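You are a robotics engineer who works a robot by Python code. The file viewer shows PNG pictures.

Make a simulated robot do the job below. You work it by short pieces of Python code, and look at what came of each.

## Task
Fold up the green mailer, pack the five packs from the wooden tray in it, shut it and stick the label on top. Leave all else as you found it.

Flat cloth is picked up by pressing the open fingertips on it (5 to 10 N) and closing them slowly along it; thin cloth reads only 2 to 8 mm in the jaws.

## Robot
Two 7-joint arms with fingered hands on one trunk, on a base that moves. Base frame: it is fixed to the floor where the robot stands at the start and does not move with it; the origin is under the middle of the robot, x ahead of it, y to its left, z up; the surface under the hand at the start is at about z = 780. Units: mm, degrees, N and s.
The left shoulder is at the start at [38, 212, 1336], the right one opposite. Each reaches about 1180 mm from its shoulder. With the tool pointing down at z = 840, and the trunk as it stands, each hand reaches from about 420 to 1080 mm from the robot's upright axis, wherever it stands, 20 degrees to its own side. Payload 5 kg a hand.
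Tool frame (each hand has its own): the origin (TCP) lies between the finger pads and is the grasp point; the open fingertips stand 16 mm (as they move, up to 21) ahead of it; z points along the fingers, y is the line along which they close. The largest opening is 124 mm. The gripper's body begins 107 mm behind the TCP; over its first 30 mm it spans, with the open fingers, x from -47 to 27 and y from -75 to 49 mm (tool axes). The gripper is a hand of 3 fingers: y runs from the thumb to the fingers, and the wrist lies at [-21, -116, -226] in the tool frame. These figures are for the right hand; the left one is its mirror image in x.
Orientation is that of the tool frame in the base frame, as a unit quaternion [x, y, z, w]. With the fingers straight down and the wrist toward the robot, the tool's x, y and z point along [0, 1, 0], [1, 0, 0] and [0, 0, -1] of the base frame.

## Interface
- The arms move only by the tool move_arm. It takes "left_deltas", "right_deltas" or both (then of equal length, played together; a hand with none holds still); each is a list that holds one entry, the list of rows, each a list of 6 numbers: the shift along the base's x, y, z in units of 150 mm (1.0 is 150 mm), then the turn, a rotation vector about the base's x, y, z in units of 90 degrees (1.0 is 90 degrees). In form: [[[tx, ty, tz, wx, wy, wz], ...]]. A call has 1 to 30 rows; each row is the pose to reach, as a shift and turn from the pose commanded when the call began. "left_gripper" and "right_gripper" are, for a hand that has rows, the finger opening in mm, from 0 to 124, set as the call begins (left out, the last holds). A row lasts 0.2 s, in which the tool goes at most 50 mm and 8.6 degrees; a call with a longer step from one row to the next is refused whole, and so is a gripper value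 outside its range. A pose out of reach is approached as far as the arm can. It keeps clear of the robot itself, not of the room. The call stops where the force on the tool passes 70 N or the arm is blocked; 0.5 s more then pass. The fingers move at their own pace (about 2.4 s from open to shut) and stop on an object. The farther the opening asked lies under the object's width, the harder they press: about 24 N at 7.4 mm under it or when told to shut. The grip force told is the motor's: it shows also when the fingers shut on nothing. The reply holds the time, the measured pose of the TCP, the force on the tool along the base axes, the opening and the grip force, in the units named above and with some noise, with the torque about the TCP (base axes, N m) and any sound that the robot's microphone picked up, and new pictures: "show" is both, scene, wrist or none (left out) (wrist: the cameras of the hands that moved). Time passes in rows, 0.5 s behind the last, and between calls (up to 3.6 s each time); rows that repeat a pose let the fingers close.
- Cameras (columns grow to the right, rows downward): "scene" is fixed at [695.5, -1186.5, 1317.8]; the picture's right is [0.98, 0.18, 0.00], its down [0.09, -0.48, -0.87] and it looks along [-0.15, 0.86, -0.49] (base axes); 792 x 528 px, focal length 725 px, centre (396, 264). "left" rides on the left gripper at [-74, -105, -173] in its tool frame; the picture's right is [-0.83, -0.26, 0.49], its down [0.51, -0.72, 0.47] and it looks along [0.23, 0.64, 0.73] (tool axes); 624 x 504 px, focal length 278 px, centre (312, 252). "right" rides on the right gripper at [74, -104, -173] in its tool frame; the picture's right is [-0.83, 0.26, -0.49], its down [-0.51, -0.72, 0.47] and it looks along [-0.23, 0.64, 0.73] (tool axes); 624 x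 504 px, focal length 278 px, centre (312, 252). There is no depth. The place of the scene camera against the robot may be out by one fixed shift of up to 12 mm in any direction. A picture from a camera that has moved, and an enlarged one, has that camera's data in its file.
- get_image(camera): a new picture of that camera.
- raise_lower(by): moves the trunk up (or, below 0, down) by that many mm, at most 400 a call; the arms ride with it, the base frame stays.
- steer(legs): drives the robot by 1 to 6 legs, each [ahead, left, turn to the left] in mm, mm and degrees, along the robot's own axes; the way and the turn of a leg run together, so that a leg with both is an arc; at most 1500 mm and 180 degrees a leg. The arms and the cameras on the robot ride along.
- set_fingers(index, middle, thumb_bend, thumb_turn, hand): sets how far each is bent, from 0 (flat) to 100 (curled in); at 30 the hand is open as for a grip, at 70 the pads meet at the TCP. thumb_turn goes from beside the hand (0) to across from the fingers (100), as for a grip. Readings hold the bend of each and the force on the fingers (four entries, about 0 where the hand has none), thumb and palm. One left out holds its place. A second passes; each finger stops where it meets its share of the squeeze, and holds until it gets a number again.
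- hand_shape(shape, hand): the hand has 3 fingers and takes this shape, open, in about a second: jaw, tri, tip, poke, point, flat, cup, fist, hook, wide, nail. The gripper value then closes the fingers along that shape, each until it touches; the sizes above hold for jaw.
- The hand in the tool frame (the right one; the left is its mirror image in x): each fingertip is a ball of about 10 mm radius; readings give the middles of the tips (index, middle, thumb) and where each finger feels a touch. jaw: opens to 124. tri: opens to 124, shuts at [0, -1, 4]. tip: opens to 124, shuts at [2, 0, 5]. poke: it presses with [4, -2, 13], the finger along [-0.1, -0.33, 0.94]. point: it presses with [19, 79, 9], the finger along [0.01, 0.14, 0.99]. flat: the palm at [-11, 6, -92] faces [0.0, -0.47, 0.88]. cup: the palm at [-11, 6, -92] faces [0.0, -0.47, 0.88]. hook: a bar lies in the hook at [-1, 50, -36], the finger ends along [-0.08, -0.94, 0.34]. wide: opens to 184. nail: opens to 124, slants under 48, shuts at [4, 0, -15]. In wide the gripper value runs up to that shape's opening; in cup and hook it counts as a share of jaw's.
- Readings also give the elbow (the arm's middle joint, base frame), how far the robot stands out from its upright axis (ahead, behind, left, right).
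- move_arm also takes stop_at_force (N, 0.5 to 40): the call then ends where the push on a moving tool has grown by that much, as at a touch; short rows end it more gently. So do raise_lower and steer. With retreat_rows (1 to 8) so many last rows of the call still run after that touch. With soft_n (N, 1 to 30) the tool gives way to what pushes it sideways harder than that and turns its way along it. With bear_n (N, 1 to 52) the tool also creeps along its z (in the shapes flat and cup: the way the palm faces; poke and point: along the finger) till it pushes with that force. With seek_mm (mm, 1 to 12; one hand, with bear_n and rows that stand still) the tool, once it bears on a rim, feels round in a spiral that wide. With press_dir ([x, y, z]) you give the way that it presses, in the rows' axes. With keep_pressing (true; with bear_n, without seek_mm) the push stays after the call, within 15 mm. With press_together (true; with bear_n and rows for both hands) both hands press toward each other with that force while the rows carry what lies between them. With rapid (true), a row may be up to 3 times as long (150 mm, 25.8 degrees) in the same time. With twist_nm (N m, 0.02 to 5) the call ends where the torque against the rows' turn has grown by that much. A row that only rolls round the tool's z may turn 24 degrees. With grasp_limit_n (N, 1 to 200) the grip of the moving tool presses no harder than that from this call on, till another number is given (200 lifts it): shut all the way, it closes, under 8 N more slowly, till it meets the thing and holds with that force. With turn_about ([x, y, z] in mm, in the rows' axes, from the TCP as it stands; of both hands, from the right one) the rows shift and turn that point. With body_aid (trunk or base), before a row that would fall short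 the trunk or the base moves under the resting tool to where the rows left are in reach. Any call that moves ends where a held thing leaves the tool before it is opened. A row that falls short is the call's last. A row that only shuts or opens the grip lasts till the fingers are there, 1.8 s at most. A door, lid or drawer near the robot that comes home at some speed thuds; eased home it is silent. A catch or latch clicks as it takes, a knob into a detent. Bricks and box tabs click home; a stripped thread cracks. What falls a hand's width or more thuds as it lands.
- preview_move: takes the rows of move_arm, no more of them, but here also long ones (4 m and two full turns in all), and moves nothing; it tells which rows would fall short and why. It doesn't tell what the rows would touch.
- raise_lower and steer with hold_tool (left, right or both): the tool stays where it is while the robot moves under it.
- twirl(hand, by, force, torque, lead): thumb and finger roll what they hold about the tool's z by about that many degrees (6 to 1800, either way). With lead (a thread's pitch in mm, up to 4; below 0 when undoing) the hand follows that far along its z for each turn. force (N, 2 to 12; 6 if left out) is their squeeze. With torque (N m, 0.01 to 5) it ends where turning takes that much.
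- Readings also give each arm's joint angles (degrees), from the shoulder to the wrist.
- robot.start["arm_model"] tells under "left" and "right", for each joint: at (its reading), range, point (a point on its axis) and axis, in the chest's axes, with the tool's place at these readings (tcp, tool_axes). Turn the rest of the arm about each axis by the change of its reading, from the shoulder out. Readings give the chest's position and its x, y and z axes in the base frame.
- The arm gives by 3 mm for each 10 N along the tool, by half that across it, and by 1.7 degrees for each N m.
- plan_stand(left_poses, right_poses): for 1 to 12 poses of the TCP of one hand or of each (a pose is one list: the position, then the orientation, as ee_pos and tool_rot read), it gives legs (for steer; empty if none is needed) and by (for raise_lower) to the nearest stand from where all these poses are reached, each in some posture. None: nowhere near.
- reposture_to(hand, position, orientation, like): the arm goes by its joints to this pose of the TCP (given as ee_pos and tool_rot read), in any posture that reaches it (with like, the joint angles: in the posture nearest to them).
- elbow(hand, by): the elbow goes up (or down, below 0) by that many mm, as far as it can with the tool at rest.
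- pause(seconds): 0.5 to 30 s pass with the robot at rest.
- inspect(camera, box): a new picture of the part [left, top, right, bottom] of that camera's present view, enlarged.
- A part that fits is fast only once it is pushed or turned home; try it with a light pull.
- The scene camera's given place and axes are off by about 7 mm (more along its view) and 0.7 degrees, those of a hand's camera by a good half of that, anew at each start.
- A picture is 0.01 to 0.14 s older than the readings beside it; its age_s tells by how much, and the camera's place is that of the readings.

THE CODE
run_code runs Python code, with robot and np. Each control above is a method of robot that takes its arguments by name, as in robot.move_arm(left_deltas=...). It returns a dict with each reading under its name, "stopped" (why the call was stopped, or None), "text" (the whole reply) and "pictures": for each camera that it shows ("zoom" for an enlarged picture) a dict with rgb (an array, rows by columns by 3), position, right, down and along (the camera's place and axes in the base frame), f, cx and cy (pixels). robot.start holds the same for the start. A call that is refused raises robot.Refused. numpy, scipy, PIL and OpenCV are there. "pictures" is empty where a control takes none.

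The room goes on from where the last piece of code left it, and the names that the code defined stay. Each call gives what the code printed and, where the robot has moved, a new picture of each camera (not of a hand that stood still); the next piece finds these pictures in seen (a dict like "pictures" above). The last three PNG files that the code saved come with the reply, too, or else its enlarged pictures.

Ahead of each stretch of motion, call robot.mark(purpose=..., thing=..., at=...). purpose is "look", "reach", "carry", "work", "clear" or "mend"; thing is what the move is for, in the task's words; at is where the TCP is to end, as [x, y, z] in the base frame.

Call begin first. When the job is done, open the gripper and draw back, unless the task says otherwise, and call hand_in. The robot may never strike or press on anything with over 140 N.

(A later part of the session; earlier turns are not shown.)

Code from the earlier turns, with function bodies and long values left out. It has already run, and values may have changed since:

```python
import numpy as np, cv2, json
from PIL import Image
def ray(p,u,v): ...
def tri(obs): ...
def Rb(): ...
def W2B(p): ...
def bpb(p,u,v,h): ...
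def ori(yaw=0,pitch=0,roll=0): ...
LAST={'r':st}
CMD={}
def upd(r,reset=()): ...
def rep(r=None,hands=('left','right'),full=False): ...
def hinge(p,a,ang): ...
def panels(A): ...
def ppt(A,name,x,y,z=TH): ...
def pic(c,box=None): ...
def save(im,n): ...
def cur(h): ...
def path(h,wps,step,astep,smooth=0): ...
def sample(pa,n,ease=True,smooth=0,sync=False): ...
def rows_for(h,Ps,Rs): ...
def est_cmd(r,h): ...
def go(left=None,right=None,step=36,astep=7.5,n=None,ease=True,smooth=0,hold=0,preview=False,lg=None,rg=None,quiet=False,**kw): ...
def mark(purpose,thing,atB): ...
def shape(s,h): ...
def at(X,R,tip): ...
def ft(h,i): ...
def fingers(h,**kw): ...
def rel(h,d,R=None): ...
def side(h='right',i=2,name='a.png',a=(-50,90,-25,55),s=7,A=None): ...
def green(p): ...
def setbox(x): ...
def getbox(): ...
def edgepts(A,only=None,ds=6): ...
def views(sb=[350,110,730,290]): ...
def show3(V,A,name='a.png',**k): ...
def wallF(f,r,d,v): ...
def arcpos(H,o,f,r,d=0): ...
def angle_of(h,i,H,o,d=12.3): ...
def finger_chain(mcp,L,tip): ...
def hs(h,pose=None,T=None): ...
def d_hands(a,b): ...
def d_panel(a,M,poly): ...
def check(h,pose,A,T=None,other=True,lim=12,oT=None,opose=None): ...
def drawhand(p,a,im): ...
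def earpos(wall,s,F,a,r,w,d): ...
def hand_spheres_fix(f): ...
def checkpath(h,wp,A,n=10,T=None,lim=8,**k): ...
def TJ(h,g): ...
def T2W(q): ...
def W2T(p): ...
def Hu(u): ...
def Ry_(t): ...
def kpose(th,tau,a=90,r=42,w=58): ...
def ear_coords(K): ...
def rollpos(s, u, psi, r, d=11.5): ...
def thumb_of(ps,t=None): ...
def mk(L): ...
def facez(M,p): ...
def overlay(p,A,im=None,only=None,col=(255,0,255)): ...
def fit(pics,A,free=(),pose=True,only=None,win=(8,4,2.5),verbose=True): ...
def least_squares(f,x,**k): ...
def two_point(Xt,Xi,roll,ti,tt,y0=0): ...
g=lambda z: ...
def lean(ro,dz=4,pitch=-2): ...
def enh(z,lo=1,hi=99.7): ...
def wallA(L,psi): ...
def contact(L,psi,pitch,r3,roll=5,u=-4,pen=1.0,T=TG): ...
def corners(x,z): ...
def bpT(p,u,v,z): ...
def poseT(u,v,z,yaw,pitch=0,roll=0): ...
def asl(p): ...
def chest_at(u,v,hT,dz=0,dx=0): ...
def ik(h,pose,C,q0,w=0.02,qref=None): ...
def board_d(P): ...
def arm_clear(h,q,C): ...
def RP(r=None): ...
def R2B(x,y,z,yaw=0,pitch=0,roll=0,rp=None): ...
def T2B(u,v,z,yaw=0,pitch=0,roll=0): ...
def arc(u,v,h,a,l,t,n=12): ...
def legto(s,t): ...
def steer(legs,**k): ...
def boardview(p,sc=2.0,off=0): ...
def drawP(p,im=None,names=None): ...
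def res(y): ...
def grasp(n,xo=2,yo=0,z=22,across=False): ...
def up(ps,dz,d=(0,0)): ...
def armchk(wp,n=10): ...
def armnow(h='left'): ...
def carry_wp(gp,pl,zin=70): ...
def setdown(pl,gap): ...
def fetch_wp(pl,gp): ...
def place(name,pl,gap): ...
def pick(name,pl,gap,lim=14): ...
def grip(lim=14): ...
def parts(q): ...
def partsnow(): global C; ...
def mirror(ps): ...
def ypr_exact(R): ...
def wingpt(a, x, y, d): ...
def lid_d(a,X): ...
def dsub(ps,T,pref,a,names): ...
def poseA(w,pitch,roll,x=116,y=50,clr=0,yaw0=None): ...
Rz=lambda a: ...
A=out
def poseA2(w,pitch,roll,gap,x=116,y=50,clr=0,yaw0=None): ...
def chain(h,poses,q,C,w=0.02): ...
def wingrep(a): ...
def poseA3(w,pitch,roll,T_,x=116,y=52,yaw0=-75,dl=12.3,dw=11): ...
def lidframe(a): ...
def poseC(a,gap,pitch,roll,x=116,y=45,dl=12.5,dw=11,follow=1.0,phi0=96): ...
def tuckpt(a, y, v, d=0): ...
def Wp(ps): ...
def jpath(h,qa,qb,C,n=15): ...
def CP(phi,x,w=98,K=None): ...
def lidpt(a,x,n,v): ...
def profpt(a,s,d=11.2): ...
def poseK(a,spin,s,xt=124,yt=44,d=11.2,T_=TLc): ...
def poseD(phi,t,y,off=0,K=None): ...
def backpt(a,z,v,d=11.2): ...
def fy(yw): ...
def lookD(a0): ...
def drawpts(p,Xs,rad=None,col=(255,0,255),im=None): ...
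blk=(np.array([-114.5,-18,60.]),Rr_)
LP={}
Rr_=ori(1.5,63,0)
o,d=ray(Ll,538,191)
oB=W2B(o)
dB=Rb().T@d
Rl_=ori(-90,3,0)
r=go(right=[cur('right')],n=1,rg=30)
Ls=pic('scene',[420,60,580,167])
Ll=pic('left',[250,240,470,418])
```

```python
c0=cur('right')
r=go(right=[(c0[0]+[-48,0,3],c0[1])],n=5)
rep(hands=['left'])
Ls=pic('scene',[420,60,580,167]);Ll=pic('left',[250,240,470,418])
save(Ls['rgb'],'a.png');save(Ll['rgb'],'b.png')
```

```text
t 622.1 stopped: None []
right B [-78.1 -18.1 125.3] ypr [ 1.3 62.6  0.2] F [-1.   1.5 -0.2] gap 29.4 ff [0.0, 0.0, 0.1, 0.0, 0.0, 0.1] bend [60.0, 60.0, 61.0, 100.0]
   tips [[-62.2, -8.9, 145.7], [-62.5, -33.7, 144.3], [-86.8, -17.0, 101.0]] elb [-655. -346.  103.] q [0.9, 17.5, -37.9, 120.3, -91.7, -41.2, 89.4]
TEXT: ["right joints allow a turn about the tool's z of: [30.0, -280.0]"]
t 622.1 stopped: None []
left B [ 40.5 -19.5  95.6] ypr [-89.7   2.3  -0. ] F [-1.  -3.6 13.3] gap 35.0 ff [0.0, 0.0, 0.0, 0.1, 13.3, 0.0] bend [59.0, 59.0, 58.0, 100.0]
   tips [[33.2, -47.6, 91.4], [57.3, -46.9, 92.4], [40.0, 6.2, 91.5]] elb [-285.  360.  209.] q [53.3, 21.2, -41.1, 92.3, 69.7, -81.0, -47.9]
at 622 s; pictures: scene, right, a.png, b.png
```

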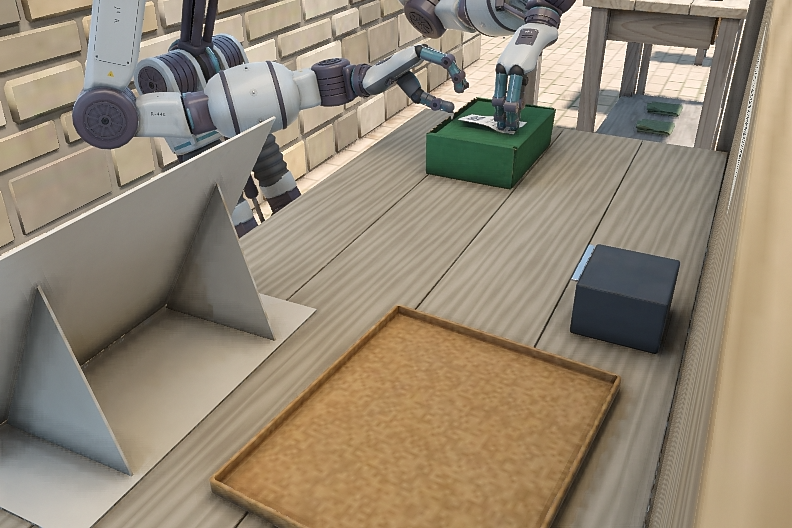

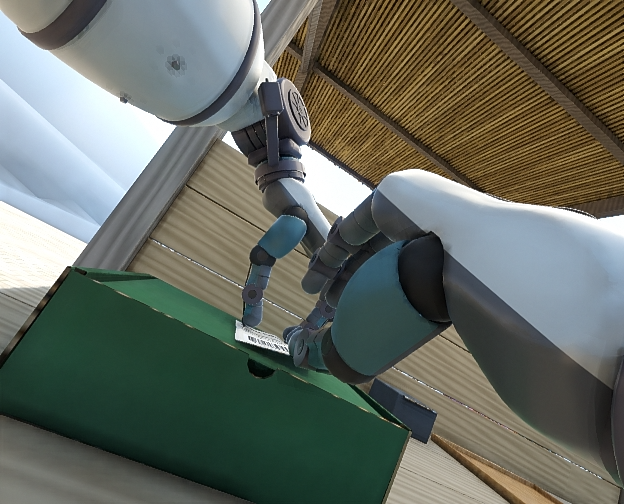

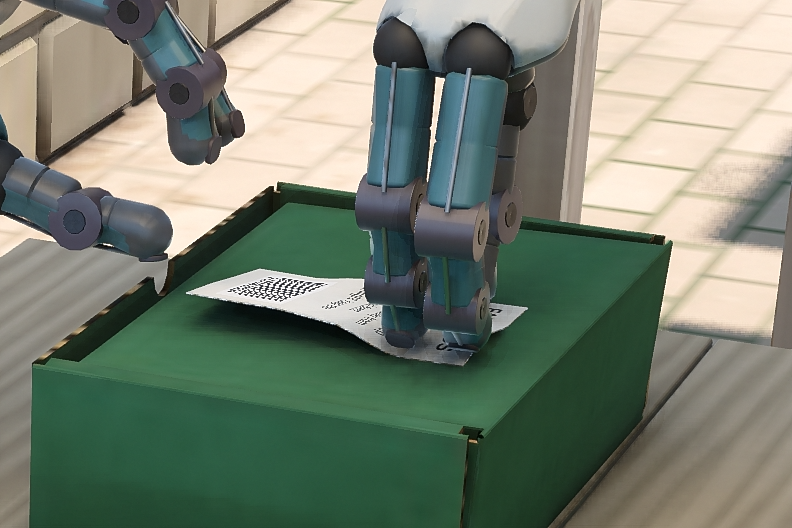

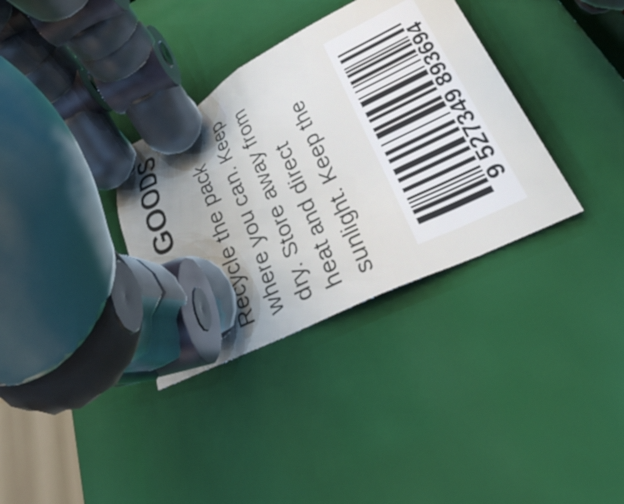

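```python
V=[pic('scene',[380,60,620,220]),pic('left'),pic('right')]
a=fit(V,dict(A),free=('F','K'),only=('base','F','K','L','R'),win=(6,3,2));A.update(F=a['F'],K=a['K'],lid=180.5-a['K'])
Lf=pic('left',[240,200,480,394]);save(Lf['rgb'],'a.png')
for nm,obs in{'farL':[(Ls,527,307),(Ll,159,390)],'nearL':[(Ls,258,269),(Ll,583,211)]}.items():
    X,res_=tri(obs);LP[nm]=W2B(X);print(nm,np.round(W2B(X),1),res_)
d=LP['farL']-LP['nearL'];print('yaw',np.degrees(np.arctan2(d[1],d[0])),np.linalg.norm(d))
print('farR',np.round(bpb(Ls,464,366,81.5),1),'nearR',np.round(bpb(Ls,187,293,94),1))
rep()
```

```text
box [636.83 198.65 -16.09] {'F': 88.8, 'K': 84.9} n [206, 61, 87] med 0.62
farL [61.5 18.4 80.6] [[1.3, -0.6], [1.9, -1.5]]
nearL [-51.5  20.8  78.7] [[2.6, 0.4], [3.7, -3.6]]
yaw -1.2142044627928053 113.03499812318708
farR [ 61.4 -60.5  81.5] nearR [-50.3 -62.2  94. ]
t 622.1 stopped: None []
left B [ 41.2 -19.6  95.6] ypr [-89.2   2.3  -0. ] F [-0.9 -3.6 13.3] gap 35.0 ff [0.0, 0.0, 0.0, 0.1, 13.3, 0.0] bend [59.0, 59.0, 58.0, 100.0]
   tips [[34.2, -47.7, 91.4], [58.3, -46.8, 92.4], [40.5, 6.1, 91.5]] elb [-288.  357.  209.] q [53.3, 21.2, -41.1, 92.3, 69.7, -81.0, -47.9]
right B [-77.4 -19.3 125.3] ypr [ 1.8 62.6  0.2] F [-1.   1.5 -0.2] gap 29.4 ff [0.0, 0.0, 0.1, 0.0, 0.0, 0.1] bend [60.0, 60.0, 61.0, 100.0]
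   tips [[-61.6, -9.9, 145.7], [-61.7, -34.8, 144.3], [-86.1, -18.2, 101.0]] elb [-651. -352.  103.] q [0.9, 17.5, -37.9, 120.3, -91.7, -41.2, 89.4]
at 622 s; pictures: a.png
```

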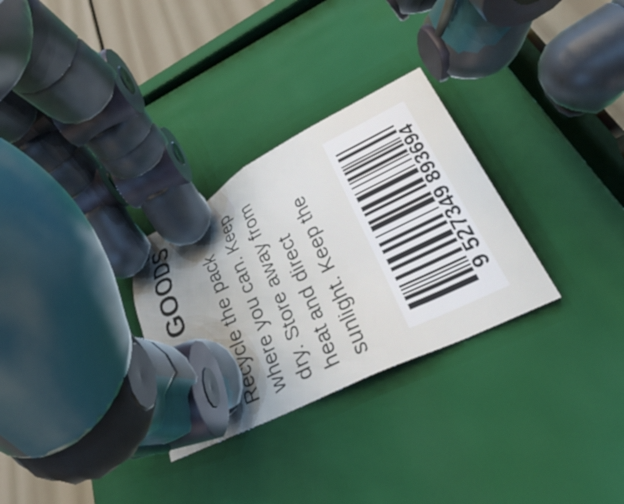

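```python
Rr_=ori(0,60,0);blk=(np.array([-115.5,-18,56.]),Rr_)
wpR=[(np.array([-112,-18,122.]),ori(1,62,0)),(np.array([-127,-18,95.]),Rr_),(np.array([-124,-18,62.]),Rr_),blk]
checkpath('right',wpR,A,n=20,lim=6,other=False)
mark('reach','front wall of the green mailer',blk[0])
r=go(right=wpR,n=8,smooth=.2)
Ls=pic('scene',[400,70,580,190]);save(Ls['rgb'],'a.png');rep(hands=['left'])
```

```text
19 [-116.  -18.   56.] [('F', 1.6, 'index3')]
t 624.5 stopped: None []
right B [-115.6  -15.9   56.6] ypr [ 0.3 59.8  0.1] F [-0.3 -0.3 -0.2] gap 29.4 ff [0.0, 0.0, 0.0, 0.1, 0.0, 0.0] bend [60.0, 60.0, 61.0, 100.0]
   tips [[-98.5, -7.0, 76.1], [-99.5, -31.8, 74.9], [-125.5, -14.7, 32.7]] elb [-674. -355.  108.] q [-2.2, 17.7, -40.6, 114.7, -99.0, -45.9, 97.2]
TEXT: ["right joints allow a turn about the tool's z of: [30.0, -270.0]"]
t 624.5 stopped: None []
left B [ 41.7 -20.1  97.2] ypr [-89.2   2.2   0.1] F [ 0.7 -1.9 12. ] gap 34.9 ff [0.0, 0.0, 0.2, 0.0, 11.6, 0.1] bend [59.0, 59.0, 59.0, 100.0]
   tips [[34.7, -48.2, 93.0], [58.8, -47.3, 94.0], [41.0, 10.4, 92.2]] elb [-288.  357.  210.] q [53.5, 21.2, -41.2, 92.3, 69.7, -81.1, -48.0]
at 624 s; pictures: scene, right, a.png
```

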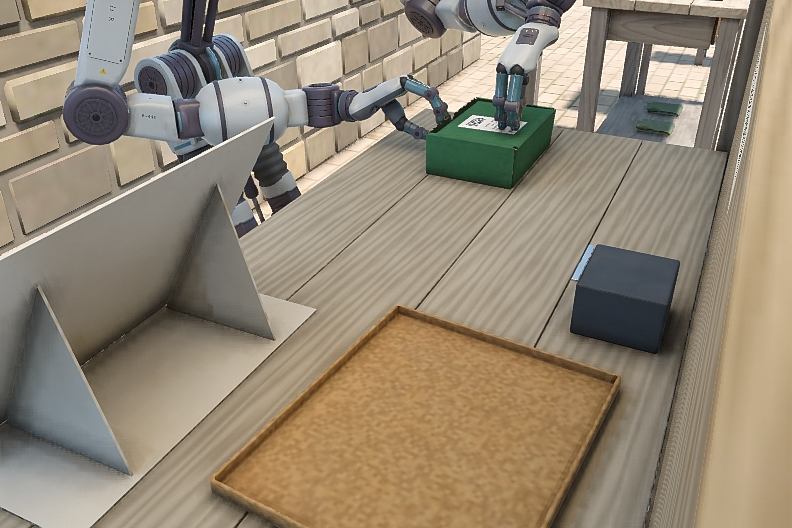

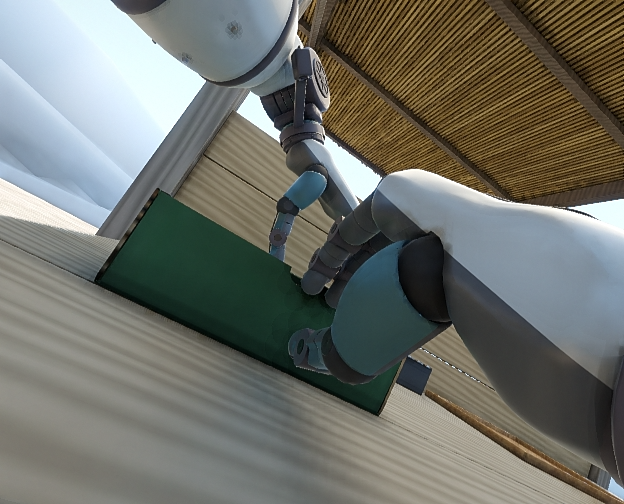

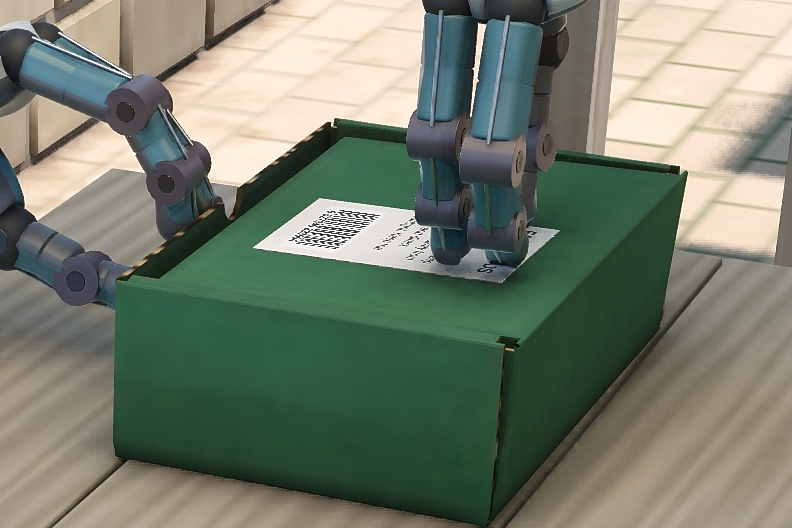

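```python
CMD['left']=est_cmd(LAST['r'],'left');c0=cur('left');print(np.round(c0[0],1))
Rl_=ori(-89.5,0.3,0);z_=c0[0][2]
mark('work','label',[-42,-18,95])
r=go(left=[(np.array([39,-19,z_]),Rl_),(np.array([-42,-18,z_-0.7]),Rl_)],n=17,bear_n=10)
rep(hands=['right'])
Ls=pic('scene',[400,70,580,190]);save(Ls['rgb'],'a.png')
```

```text
[ 41.6 -19.9  93.6]
t 628.2 stopped: None []
left B [-40.  -17.1  93.1] ypr [-90.    0.5   0.5] F [ 4.  -0.3  9.2] gap 34.5 ff [0.0, 0.1, 0.0, 0.1, 10.8, 0.0] bend [59.0, 59.0, 59.0, 100.0]
   tips [[-47.3, -44.9, 88.0], [-23.2, -44.4, 89.2], [-40.1, 11.6, 89.0]] elb [-330.  390.  194.] q [47.6, 25.6, -42.5, 105.5, 66.5, -81.5, -41.4]
TEXT: ["left joints allow a turn about the tool's z of: [160.0, -150.0]"]
t 628.2 stopped: None []
right B [-116.3  -16.6   55.2] ypr [ 0.3 59.8  0.1] F [-0.5  0.5  0.2] gap 29.6 ff [0.7, 0.1, 0.0, 0.1, 0.0, 0.0] bend [61.0, 60.0, 61.0, 100.0]
   tips [[-99.8, -8.2, 73.3], [-100.1, -32.5, 73.5], [-126.1, -15.4, 31.3]] elb [-674. -355.  108.] q [-2.1, 17.6, -40.6, 114.6, -98.9, -45.9, 97.2]
at 628 s; pictures: scene, left, a.png
```

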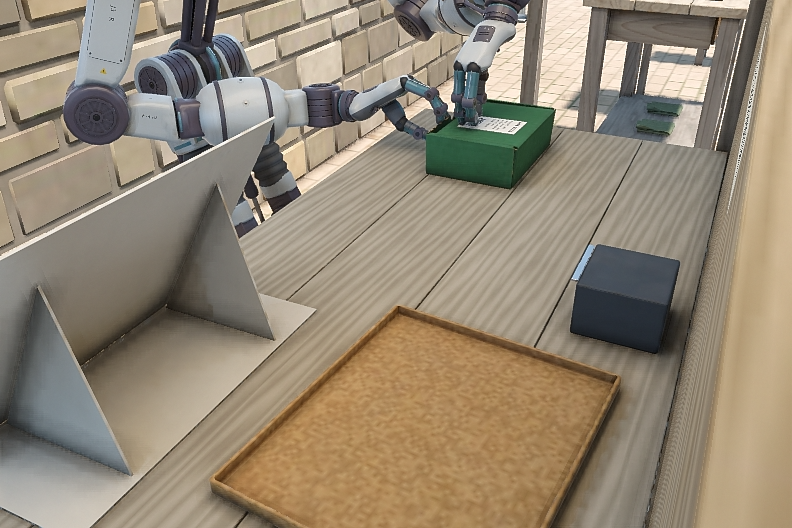

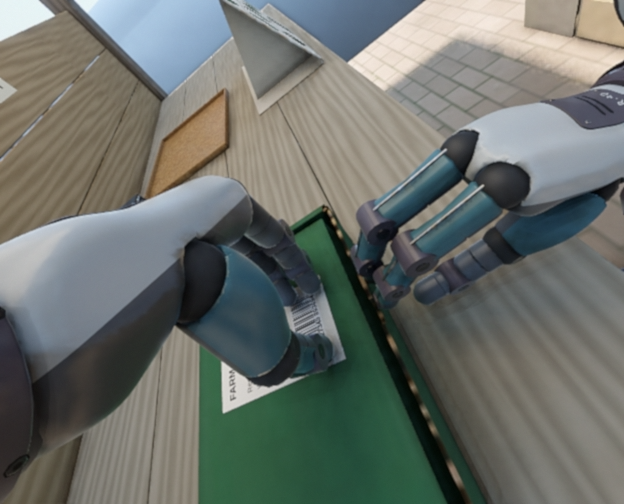

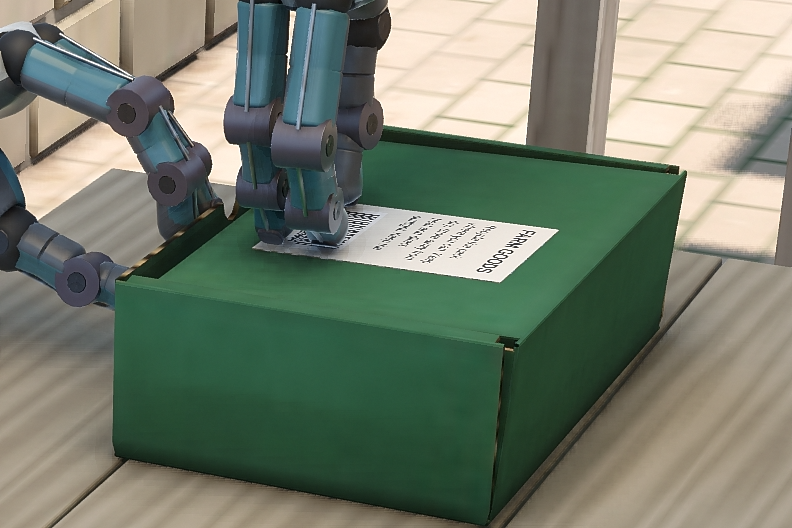

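```python
Rl_=ori(-42,-8,0);TI_=np.array([-8.5,27,5.])
sA=at([-46,-43,92.],Rl_,TI_);sB=at([52,-44,92.],Rl_,TI_)
print(np.round(sA[0]),check('left',sA,A,lim=8))
CMD['left']=est_cmd(LAST['r'],'left');c0=cur('left')
mark('work','label',sB[0])
wp_=[(c0[0]+[0,0,10],c0[1]),(sA[0]+[0,0,7],sA[1]),sA]
checkpath('left',wp_,A,n=12,lim=0)
r=go(left=wp_,n=9,smooth=.2)
```

```text
[-60. -19. 101.] [('lid', 2.2, 'index3'), ('hand', 1.0, 'thumb3', 'index2')]
0 [-41. -17. 101.] [('hand', 33.6, 'index3', 'middle2')]
1 [-43. -17. 101.] [('hand', 34.1, 'index3', 'middle2')]
2 [-45. -18. 102.] [('hand', 33.0, 'thumb3', 'index2')]
3 [-47. -18. 103.] [('hand', 29.2, 'thumb3', 'index2')]
4 [-48. -18. 103.] [('hand', 25.6, 'thumb3', 'index2')]
5 [-50. -18. 104.] [('hand', 21.9, 'thumb3', 'index2')]
6 [-52. -18. 105.] [('hand', 18.4, 'thumb3', 'index2')]
7 [-53. -19. 105.] [('hand', 14.9, 'thumb3', 'index2')]
8 [-55. -19. 106.] [('hand', 11.6, 'thumb3', 'index2')]
9 [-57. -19. 107.] [('hand', 8.5, 'thumb3', 'index2')]
10 [-59. -19. 107.] [('hand', 5.5, 'thumb3', 'index2')]
11 [-60. -19. 101.] [('hand', 1.0, 'thumb3', 'index2')]
t 630.5 stopped: None []
left B [-60.  -19.1  99.1] ypr [-41.9  -7.8  -0.5] F [-0.4 -0.5 -0.1] gap 33.1 ff [0.0, 0.0, 0.0, 0.1, 0.0, 0.0] bend [59.0, 59.0, 60.0, 100.0]
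   tips [[-45.0, -42.6, 90.2], [-29.2, -24.4, 91.0], [-82.9, -0.0, 98.8]] elb [-370.  363.  158.] q [40.9, 22.2, -41.8, 117.8, 32.4, -89.0, 9.8]
TEXT: ["left joints allow a turn about the tool's z of: [210.0, -90.0]"]
at 630 s; pictures: scene, left
```

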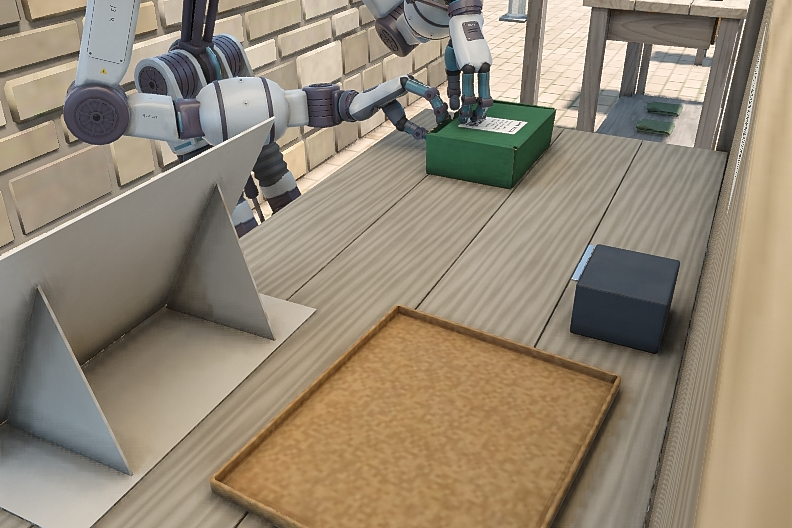

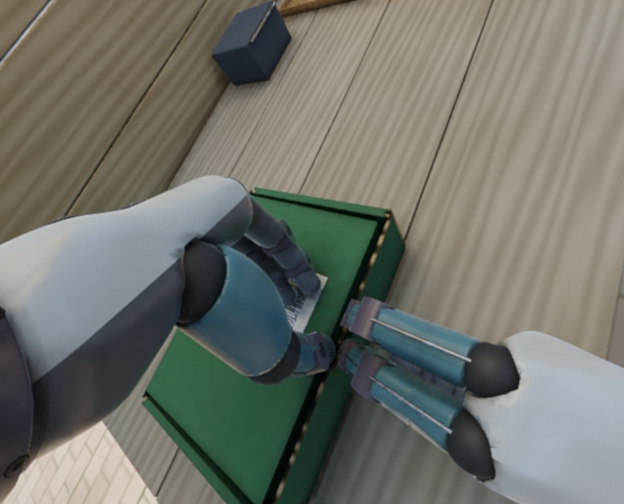

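```python
c0=cur('left')
r=go(left=[(c0[0]+[0,0,-3],c0[1])],n=1,hold=2,bear_n=9,quiet=False)
c0=cur('left')
r=go(left=[(c0[0]+[97,-1,1.5],c0[1])],n=17,bear_n=9)
Ls=pic('scene',[400,70,580,190]);save(Ls['rgb'],'a.png')
```

```text
t 631.3 stopped: None []
left B [-60.  -20.   95.5] ypr [-41.7  -7.1  -0.7] F [ 2.2 -0.7  9.5] gap 33.6 ff [9.4, 0.0, 0.0, 0.0, 0.0, 0.0] bend [60.0, 59.0, 60.0, 100.0]
   tips [[-46.2, -42.6, 87.5], [-29.2, -25.2, 87.6], [-83.1, -1.0, 94.9]] elb [-375.  362.  154.] q [40.3, 22.3, -41.7, 117.6, 32.3, -87.8, 9.6]
TEXT: ["left joints allow a turn about the tool's z of: [210.0, -90.0]"]
t 635.1 stopped: None []
left B [ 35.5 -21.8  98.1] ypr [-42.2  -7.3  -0.8] F [-3.6 -0.4 11.2] gap 33.9 ff [7.9, 2.6, 0.0, 0.1, 0.1, 0.0] bend [58.0, 59.0, 60.0, 100.0]
   tips [[49.2, -45.1, 89.9], [66.2, -27.0, 89.5], [12.6, -2.6, 97.6]] elb [-319.  335.  180.] q [47.9, 18.5, -40.5, 104.0, 36.0, -84.8, 3.6]
TEXT: ["left joints allow a turn about the tool's z of: [190.0, -80.0]"]
at 635 s; pictures: scene, left, a.png
```

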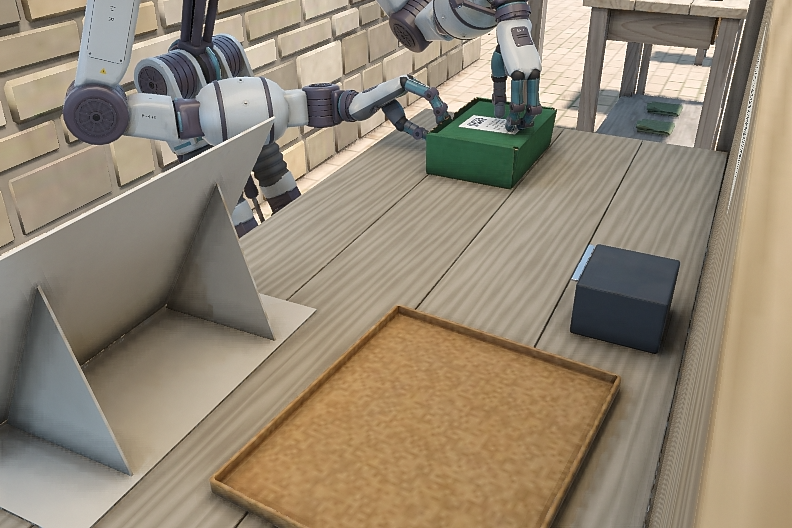

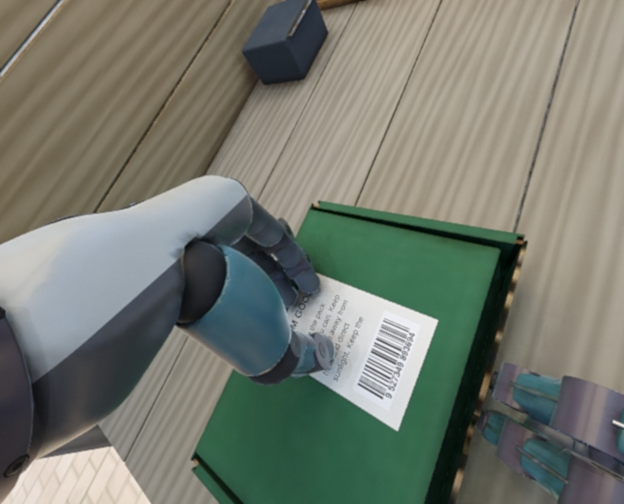

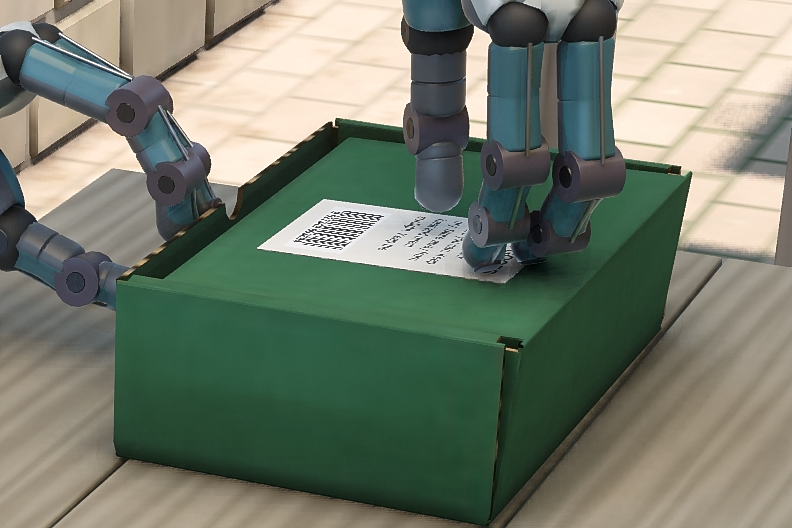

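```python
for h in('left','right'): CMD[h]=est_cmd(LAST['r'],h)
cl_,cr_=cur('left'),cur('right')
endL=(np.array([-70,170,250.]),ori(-35,0,0));endR=(np.array([-130,-210,235.]),ori(20,25,0))
wl=[(cl_[0]+[0,0,25],cl_[1]),(cl_[0]+[-10,25,70],cl_[1])];wr=[(cr_[0]+[-20,0,10],cr_[1]),(cr_[0]+[-35,-30,65],ori(2,54,0))]
mark('clear','green mailer',endL[0])
r=go(left=wl,right=wr,n=5,quiet=True)
r=go(left=[endL],right=[endR],n=10,lg=100,rg=100)
V=[pic('scene',[400,70,600,203]),pic('left'),pic('right')]
a=fit(V,dict(A),free=('F','K'),only=('base','F','K','L','R'),win=(6,3,2))
save(V[0]['rgb'],'a.png')
```

```text
TEXT: ["left joints allow a turn about the tool's z of: [190.0, -60.0]", "right joints allow a turn about the tool's z of: [20.0, -280.0]"]
!! off target left [ 47.6 -83.2 -42.6]
!! off target right [ -8.3  94.5 -63.4]
t 638.6 stopped: None []
left B [-22.4  86.8 207.4] ypr [-38.2  -4.    0.1] F [-0.4  0.3 -0.1] gap 99.2 ff [0.0, 0.1, 0.1, 0.0, 0.0, 0.1] bend [38.0, 38.0, 39.0, 99.0]
   tips [[19.3, 43.9, 198.5], [33.6, 62.6, 198.2], [-69.8, 124.9, 208.4]] elb [-352.  430.  199.] q [45.3, 29.6, -29.6, 122.8, 43.7, -93.4, 8.5]
right B [-138.3 -115.5  171.6] ypr [10.6 41.9 -1.7] F [ 0.1  0.1 -0.4] gap 102.4 ff [0.0, 0.0, 0.1, 0.0, 0.1, 0.1] bend [38.0, 38.0, 37.0, 99.0]
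   tips [[-93.2, -97.5, 207.1], [-88.6, -122.7, 208.6], [-180.4, -123.2, 128.1]] elb [-657. -500.  170.] q [-3.3, 36.5, -30.1, 143.8, -39.9, -49.0, 55.9]
TEXT: ['right hand out of reach, approached as far as the arm can: row 5 (row 5: joint 4 at its end (1 is at the shoulder); short by 15.0 mm and 2.0 degrees)', "left joints allow a turn about the tool's z of: [210.0, -50.0]", "right joints allow a turn about the tool's z of: [50.0, 0.0]"]
box [636.04 198.52 -15.86] {'F': 88.8, 'K': 82.8} n [214, 123, 156] med 0.51
at 639 s; pictures: scene, right, left, a.png
```

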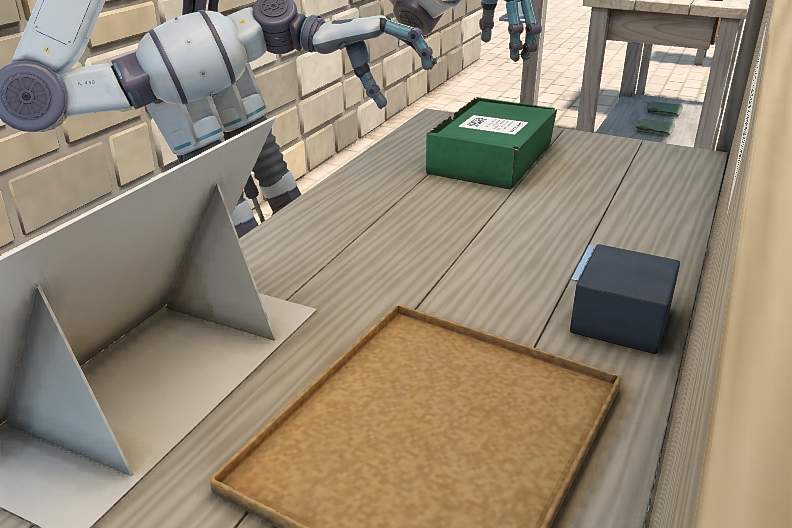

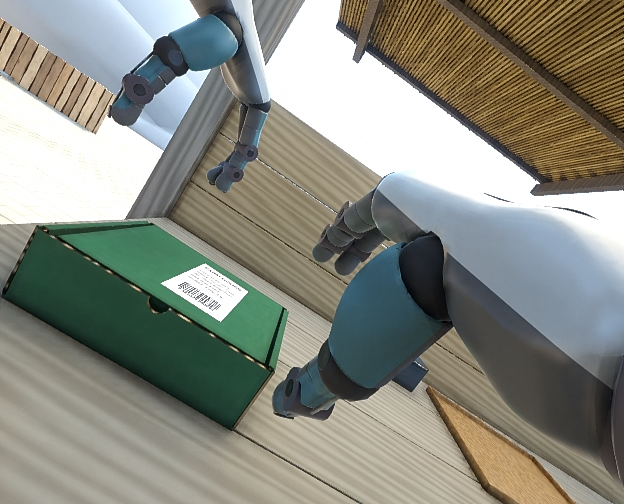

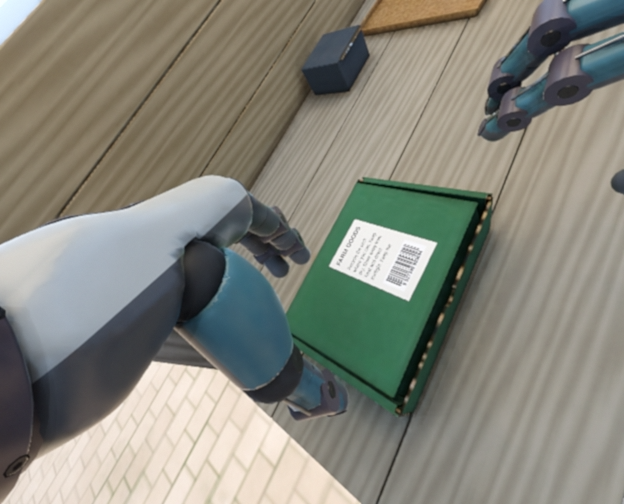

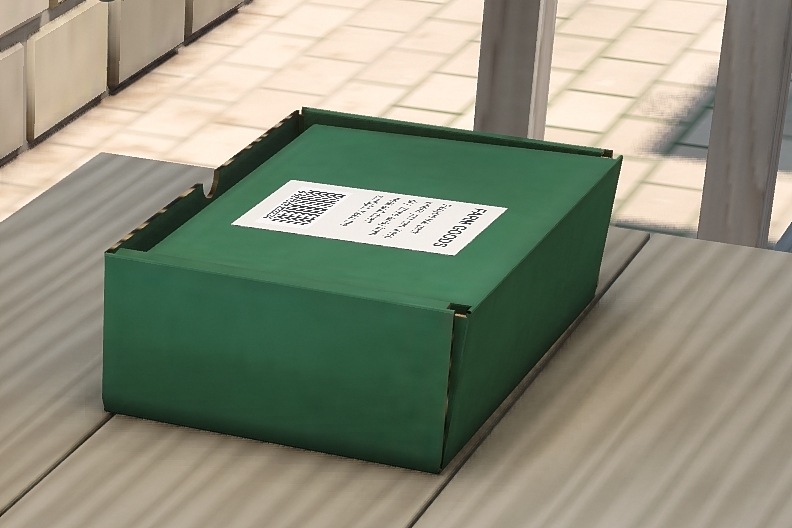

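```python
V=[pic('scene',[415,85,575,192]),pic('left',[270,165,520,425]),pic('right',[0,200,300,442])]
a=dict(A);a.update(F=88.5,K=84,lid=97)
a=fit(V,a,free=('F','K','lid'),only=('base','F','K','L','R','lid'),win=(6,3,2))
print('phi',180-a['K']-a['lid'])
save(overlay(V[0],a,only=('F','K','R','lid')),'a.png');save(V[1]['rgb'],'b.png');save(V[2]['rgb'],'c.png')
```

```text
box [636.1  198.62 -15.8 ] {'F': 88.8, 'K': 82.8, 'lid': 99.8} n [214, 189, 242] med 0.56
phi -2.5867493236445114
at 639 s; pictures: a.png, b.png, c.png
```

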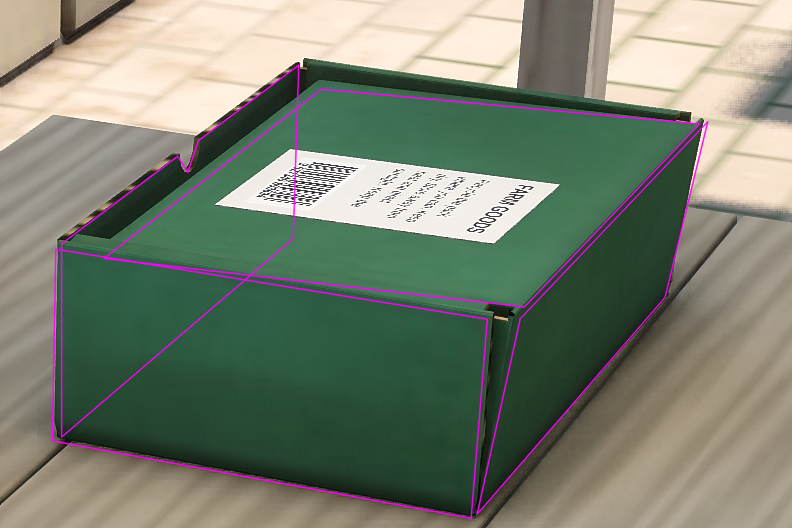

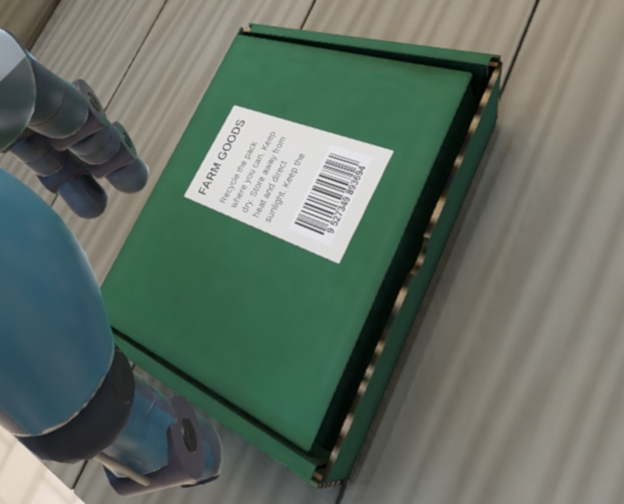

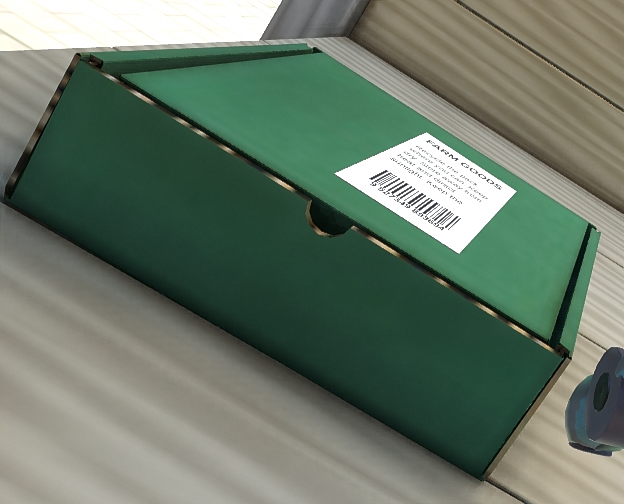

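```python
A.update(F=88.8,K=83.3,lid=98.5)
for h in('left','right'): CMD[h]=est_cmd(LAST['r'],h)
Rl_=ori(0,-18,0);Rr_=ori(0,60,0)
blk=(np.array([-114.5,2,53.]),Rr_);sqL=(np.array([55,-4,89.]),Rl_)
wpL=[(np.array([45,25,165.]),ori(-10,-14,0)),(np.array([63,-4,120.]),Rl_),sqL]
wpR=[(np.array([-142,-55,135.]),ori(4,54,0)),(np.array([-132,-5,85.]),Rr_),(np.array([-124,2,57.]),Rr_),blk]
n_=14;PLs,RLs=sample(path('left',wpL,36,7.5),n_,True,.3);PRs,RRs=sample(path('right',wpR,36,7.5),n_,True,.3)
for i in range(n_):
    Tr_=TJ('right',max(30,102-i*0.2*38));
    print(np.round(PLs[i]),np.round(PRs[i]),d_hands(hs('left',(PLs[i],RLs[i])),hs('right',(PRs[i],RRs[i]),Tr_))[0],check('left',(PLs[i],RLs[i]),A,other=False,lim=12),check('right',(PRs[i],RRs[i]),A,Tr_,other=False,lim=14))
_=go(left=wpL+[(np.array([30,-4,89.]),Rl_)],right=wpR,preview=True,n=14,smooth=.3)
```

```text
[-17.  83. 205.] [-139. -109.  168.] 157.3 [] []
[ -9.  76. 200.] [-139.  -97.  161.] 159.0 [] []
[ -1.  68. 194.] [-140.  -85.  153.] 150.2 [] []
[  7.  60. 189.] [-141.  -73.  146.] 136.8 [] []
[ 16.  53. 184.] [-141.  -61.  138.] 124.4 [] []
[ 24.  45. 179.] [-141.  -50.  130.] 112.3 [] []
[ 32.  37. 173.] [-139.  -40.  120.] 102.9 [] []
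[ 40.  29. 168.] [-137.  -31.  111.] 97.5 [] []
[ 47.  21. 158.] [-135.  -21.  101.] 95.0 [] []
[ 53.  12. 145.] [-133.  -12.   91.] 95.1 [] []
[ 59.   3. 130.] [-130.   -5.   80.] 97.0 [] []
[ 60.  -3. 115.] [-126.   -1.   67.] 95.2 [] [('F', 13.9, 'middle3')]
[57. -4. 98.] [-119.    1.   57.] 83.8 [('K', 8.2, 'middle3'), ('lid', 9.2, 'middle3')] [('F', 5.9, 'index3')]
[55. -4. 89.] [-114.    2.   53.] 76.3 [('K', 7.0, 'middle3'), ('lid', 10.7, 'middle3')] [('F', 1.2, 'index3'), ('table', 11.5, 'wrist')]
14 rows: every row is in reach
left fingertips at the last pose, as now bent (base frame): [[715.0, 166.0, 845.0], [721.0, 189.0, 845.0], [608.0, 204.0, 884.0]]
right fingertips at the last pose, as now bent (base frame): [[559.0, 231.0, 880.0], [552.0, 207.0, 880.0], [498.0, 239.0, 777.0]]
at 639 s; pictures: scene
```

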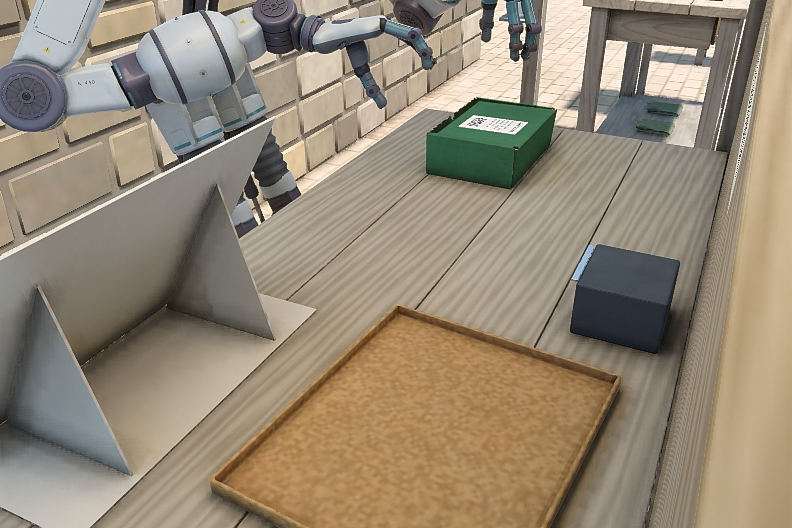

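```python
blk=(np.array([-114.,-26,54.]),Rr_);sqL=(np.array([55,-33,89.]),Rl_)
mark('mend','back wall of the green mailer',sqL[0])
r=go(left=[(np.array([45,5,165.]),ori(-10,-14,0)),(np.array([63,-33,120.]),Rl_)],right=[(np.array([-140,-60,135.]),ori(4,54,0)),(np.array([-130,-28,88.]),Rr_)],n=10,smooth=.3,rg=30,grasp_limit_n=24)
if r['right_finger_gap']<36 and not r['stopped'] and 'out of reach' not in r['text']:
    r=go(left=[sqL],right=[(np.array([-123,-26,58.]),Rr_),blk],n=5,smooth=.15)
Ls=pic('scene',[400,70,600,203]);save(Ls['rgb'],'a.png')
```

```text
t 641.0 stopped: None []
left B [ 63.4 -31.9 118.2] ypr [  0.4 -18.1   0.2] F [ 0.2 -0.4  0. ] gap 99.3 ff [0.1, 0.0, 0.0, 0.1, 0.0, 0.1] bend [38.0, 38.0, 39.0, 99.0]
   tips [[118.8, -39.4, 95.0], [118.2, -15.9, 95.0], [4.7, -31.7, 134.0]] elb [-262.  283.  201.] q [54.7, 11.7, -43.5, 97.3, 22.7, -102.9, 44.1]
right B [-133.3  -30.9   88.6] ypr [ 0.2 59.9  0.1] F [0.2 0.2 0.4] gap 30.1 ff [0.1, 0.0, 0.0, 0.1, 0.0, 0.0] bend [61.0, 60.0, 60.0, 100.0]
   tips [[-117.2, -23.5, 107.1], [-116.6, -45.7, 107.8], [-142.6, -30.7, 65.2]] elb [-719. -344.  120.] q [-7.6, 16.5, -36.4, 120.9, -99.4, -41.1, 94.4]
TEXT: ["left joints allow a turn about the tool's z of: [210.0, -130.0]", "right joints allow a turn about the tool's z of: [20.0, -270.0]"]
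t 642.4 stopped: None []
left B [ 56.4 -30.9  87. ] ypr [  0.2 -18.    0.1] F [ 1.1  0.1 -0.6] gap 99.3 ff [0.0, 0.0, 0.1, 0.1, 0.0, 0.1] bend [38.0, 38.0, 39.0, 99.0]
   tips [[111.8, -38.7, 64.0], [111.2, -15.2, 63.8], [-2.4, -30.6, 102.7]] elb [-270.  302.  202.] q [54.5, 14.3, -47.6, 97.0, 24.4, -99.0, 47.2]
right B [-118.2  -26.7   52.8] ypr [ 0.2 59.9  0.1] F [0.5 0.5 0.2] gap 30.5 ff [0.0, 0.1, 0.1, 0.0, 0.0, 0.1] bend [61.0, 60.0, 60.0, 100.0]
   tips [[-102.1, -19.4, 71.3], [-101.4, -41.6, 72.0], [-127.5, -26.5, 29.4]] elb [-700. -345.  109.] q [-4.9, 16.5, -37.0, 115.3, -101.6, -42.3, 99.3]
TEXT: ["left joints allow a turn about the tool's z of: [210.0, -30.0]", "right joints allow a turn about the tool's z of: [30.0, -270.0]"]
at 642 s; pictures: scene, right, left, a.png
```

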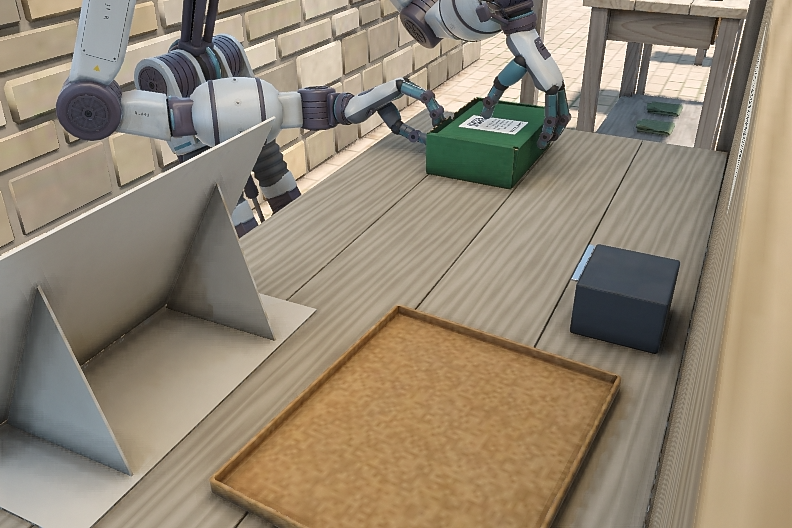

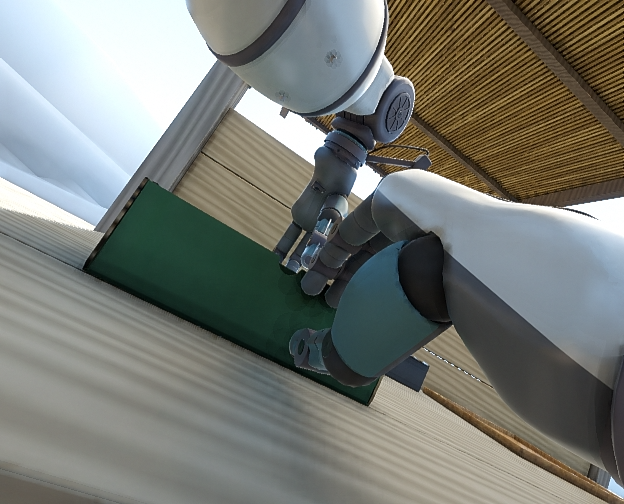

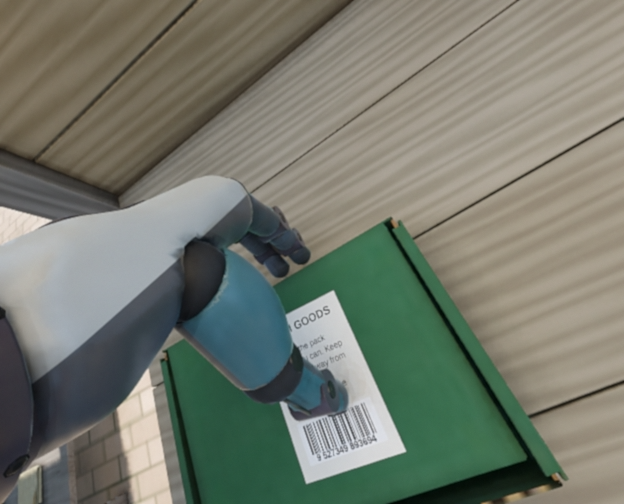

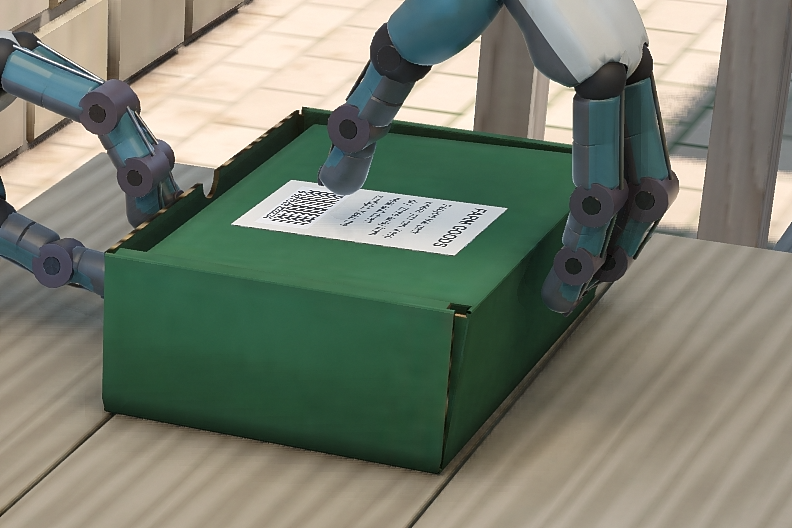

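```python
print(A)
print(cur('left'),cur('right'))
print(getbox())
pic('scene',[400,70,600,203])
```

```text
{'F': 88.8, 'FL': 90, 'FR': 90, 'KR': 90, 'K': 83.3, 'lid': 98.5, 'T': 85, 'R': 90, 'L': 90, 'WR': 88, 'R3': 90, 'L3': 90, 'KL': 90, 'R2': 90, 'L2': 90, 'WL': 88}
(array([ 55., -33.,  89.]), array([[ 2.02752925e-17,  9.51056516e-01, -3.09016994e-01],
       [ 1.00000000e+00, -2.21850005e-17,  3.87955380e-18],
       [ 0.00000000e+00, -3.09016994e-01, -9.51056516e-01]])) (array([-114.,  -26.,   54.]), array([[ 2.02752925e-17,  5.00000000e-01,  8.66025404e-01],
       [ 1.00000000e+00,  1.22361858e-17, -2.93612615e-17],
       [ 0.00000000e+00,  8.66025404e-01, -5.00000000e-01]]))
[636.10229514 198.62195344 -15.80461217]
at 642 s; pictures: 996_zoom.png
```

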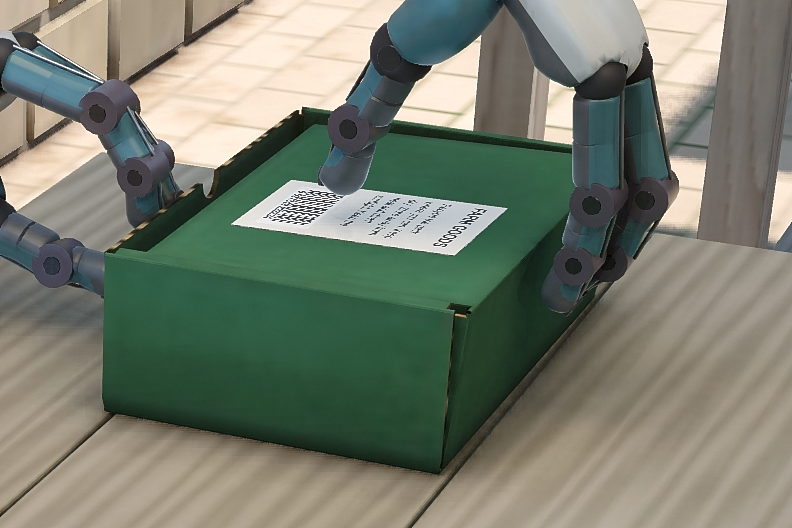

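```python
pl=pic('left');pr=pic('right');ps=pic('scene')
rep()
```

```text
t 642.4 stopped: None []
left B [ 56.4 -30.9  87. ] ypr [  0.2 -18.    0.1] F [ 1.1  0.1 -0.6] gap 99.3 ff [0.0, 0.0, 0.1, 0.1, 0.0, 0.1] bend [38.0, 38.0, 39.0, 99.0]
   tips [[111.8, -38.7, 64.0], [111.2, -15.2, 63.8], [-2.4, -30.6, 102.7]] elb [-270.  302.  202.] q [54.5, 14.3, -47.6, 97.0, 24.4, -99.0, 47.2]
right B [-118.2  -26.7   52.8] ypr [ 0.2 59.9  0.1] F [0.5 0.5 0.2] gap 30.5 ff [0.0, 0.1, 0.1, 0.0, 0.0, 0.1] bend [61.0, 60.0, 60.0, 100.0]
   tips [[-102.1, -19.4, 71.3], [-101.4, -41.6, 72.0], [-127.5, -26.5, 29.4]] elb [-700. -345.  109.] q [-4.9, 16.5, -37.0, 115.3, -101.6, -42.3, 99.3]
at 642 s; pictures: none, as the robot has not moved
```

```python
Image.fromarray(pl['rgb']).resize((1248,1008)).save('l.png');Image.fromarray(pr['rgb']).resize((1248,1008)).save('r.png');save(ps['rgb'],'s.png')
```

```text
at 642 s; pictures: l.png, r.png, s.png
```

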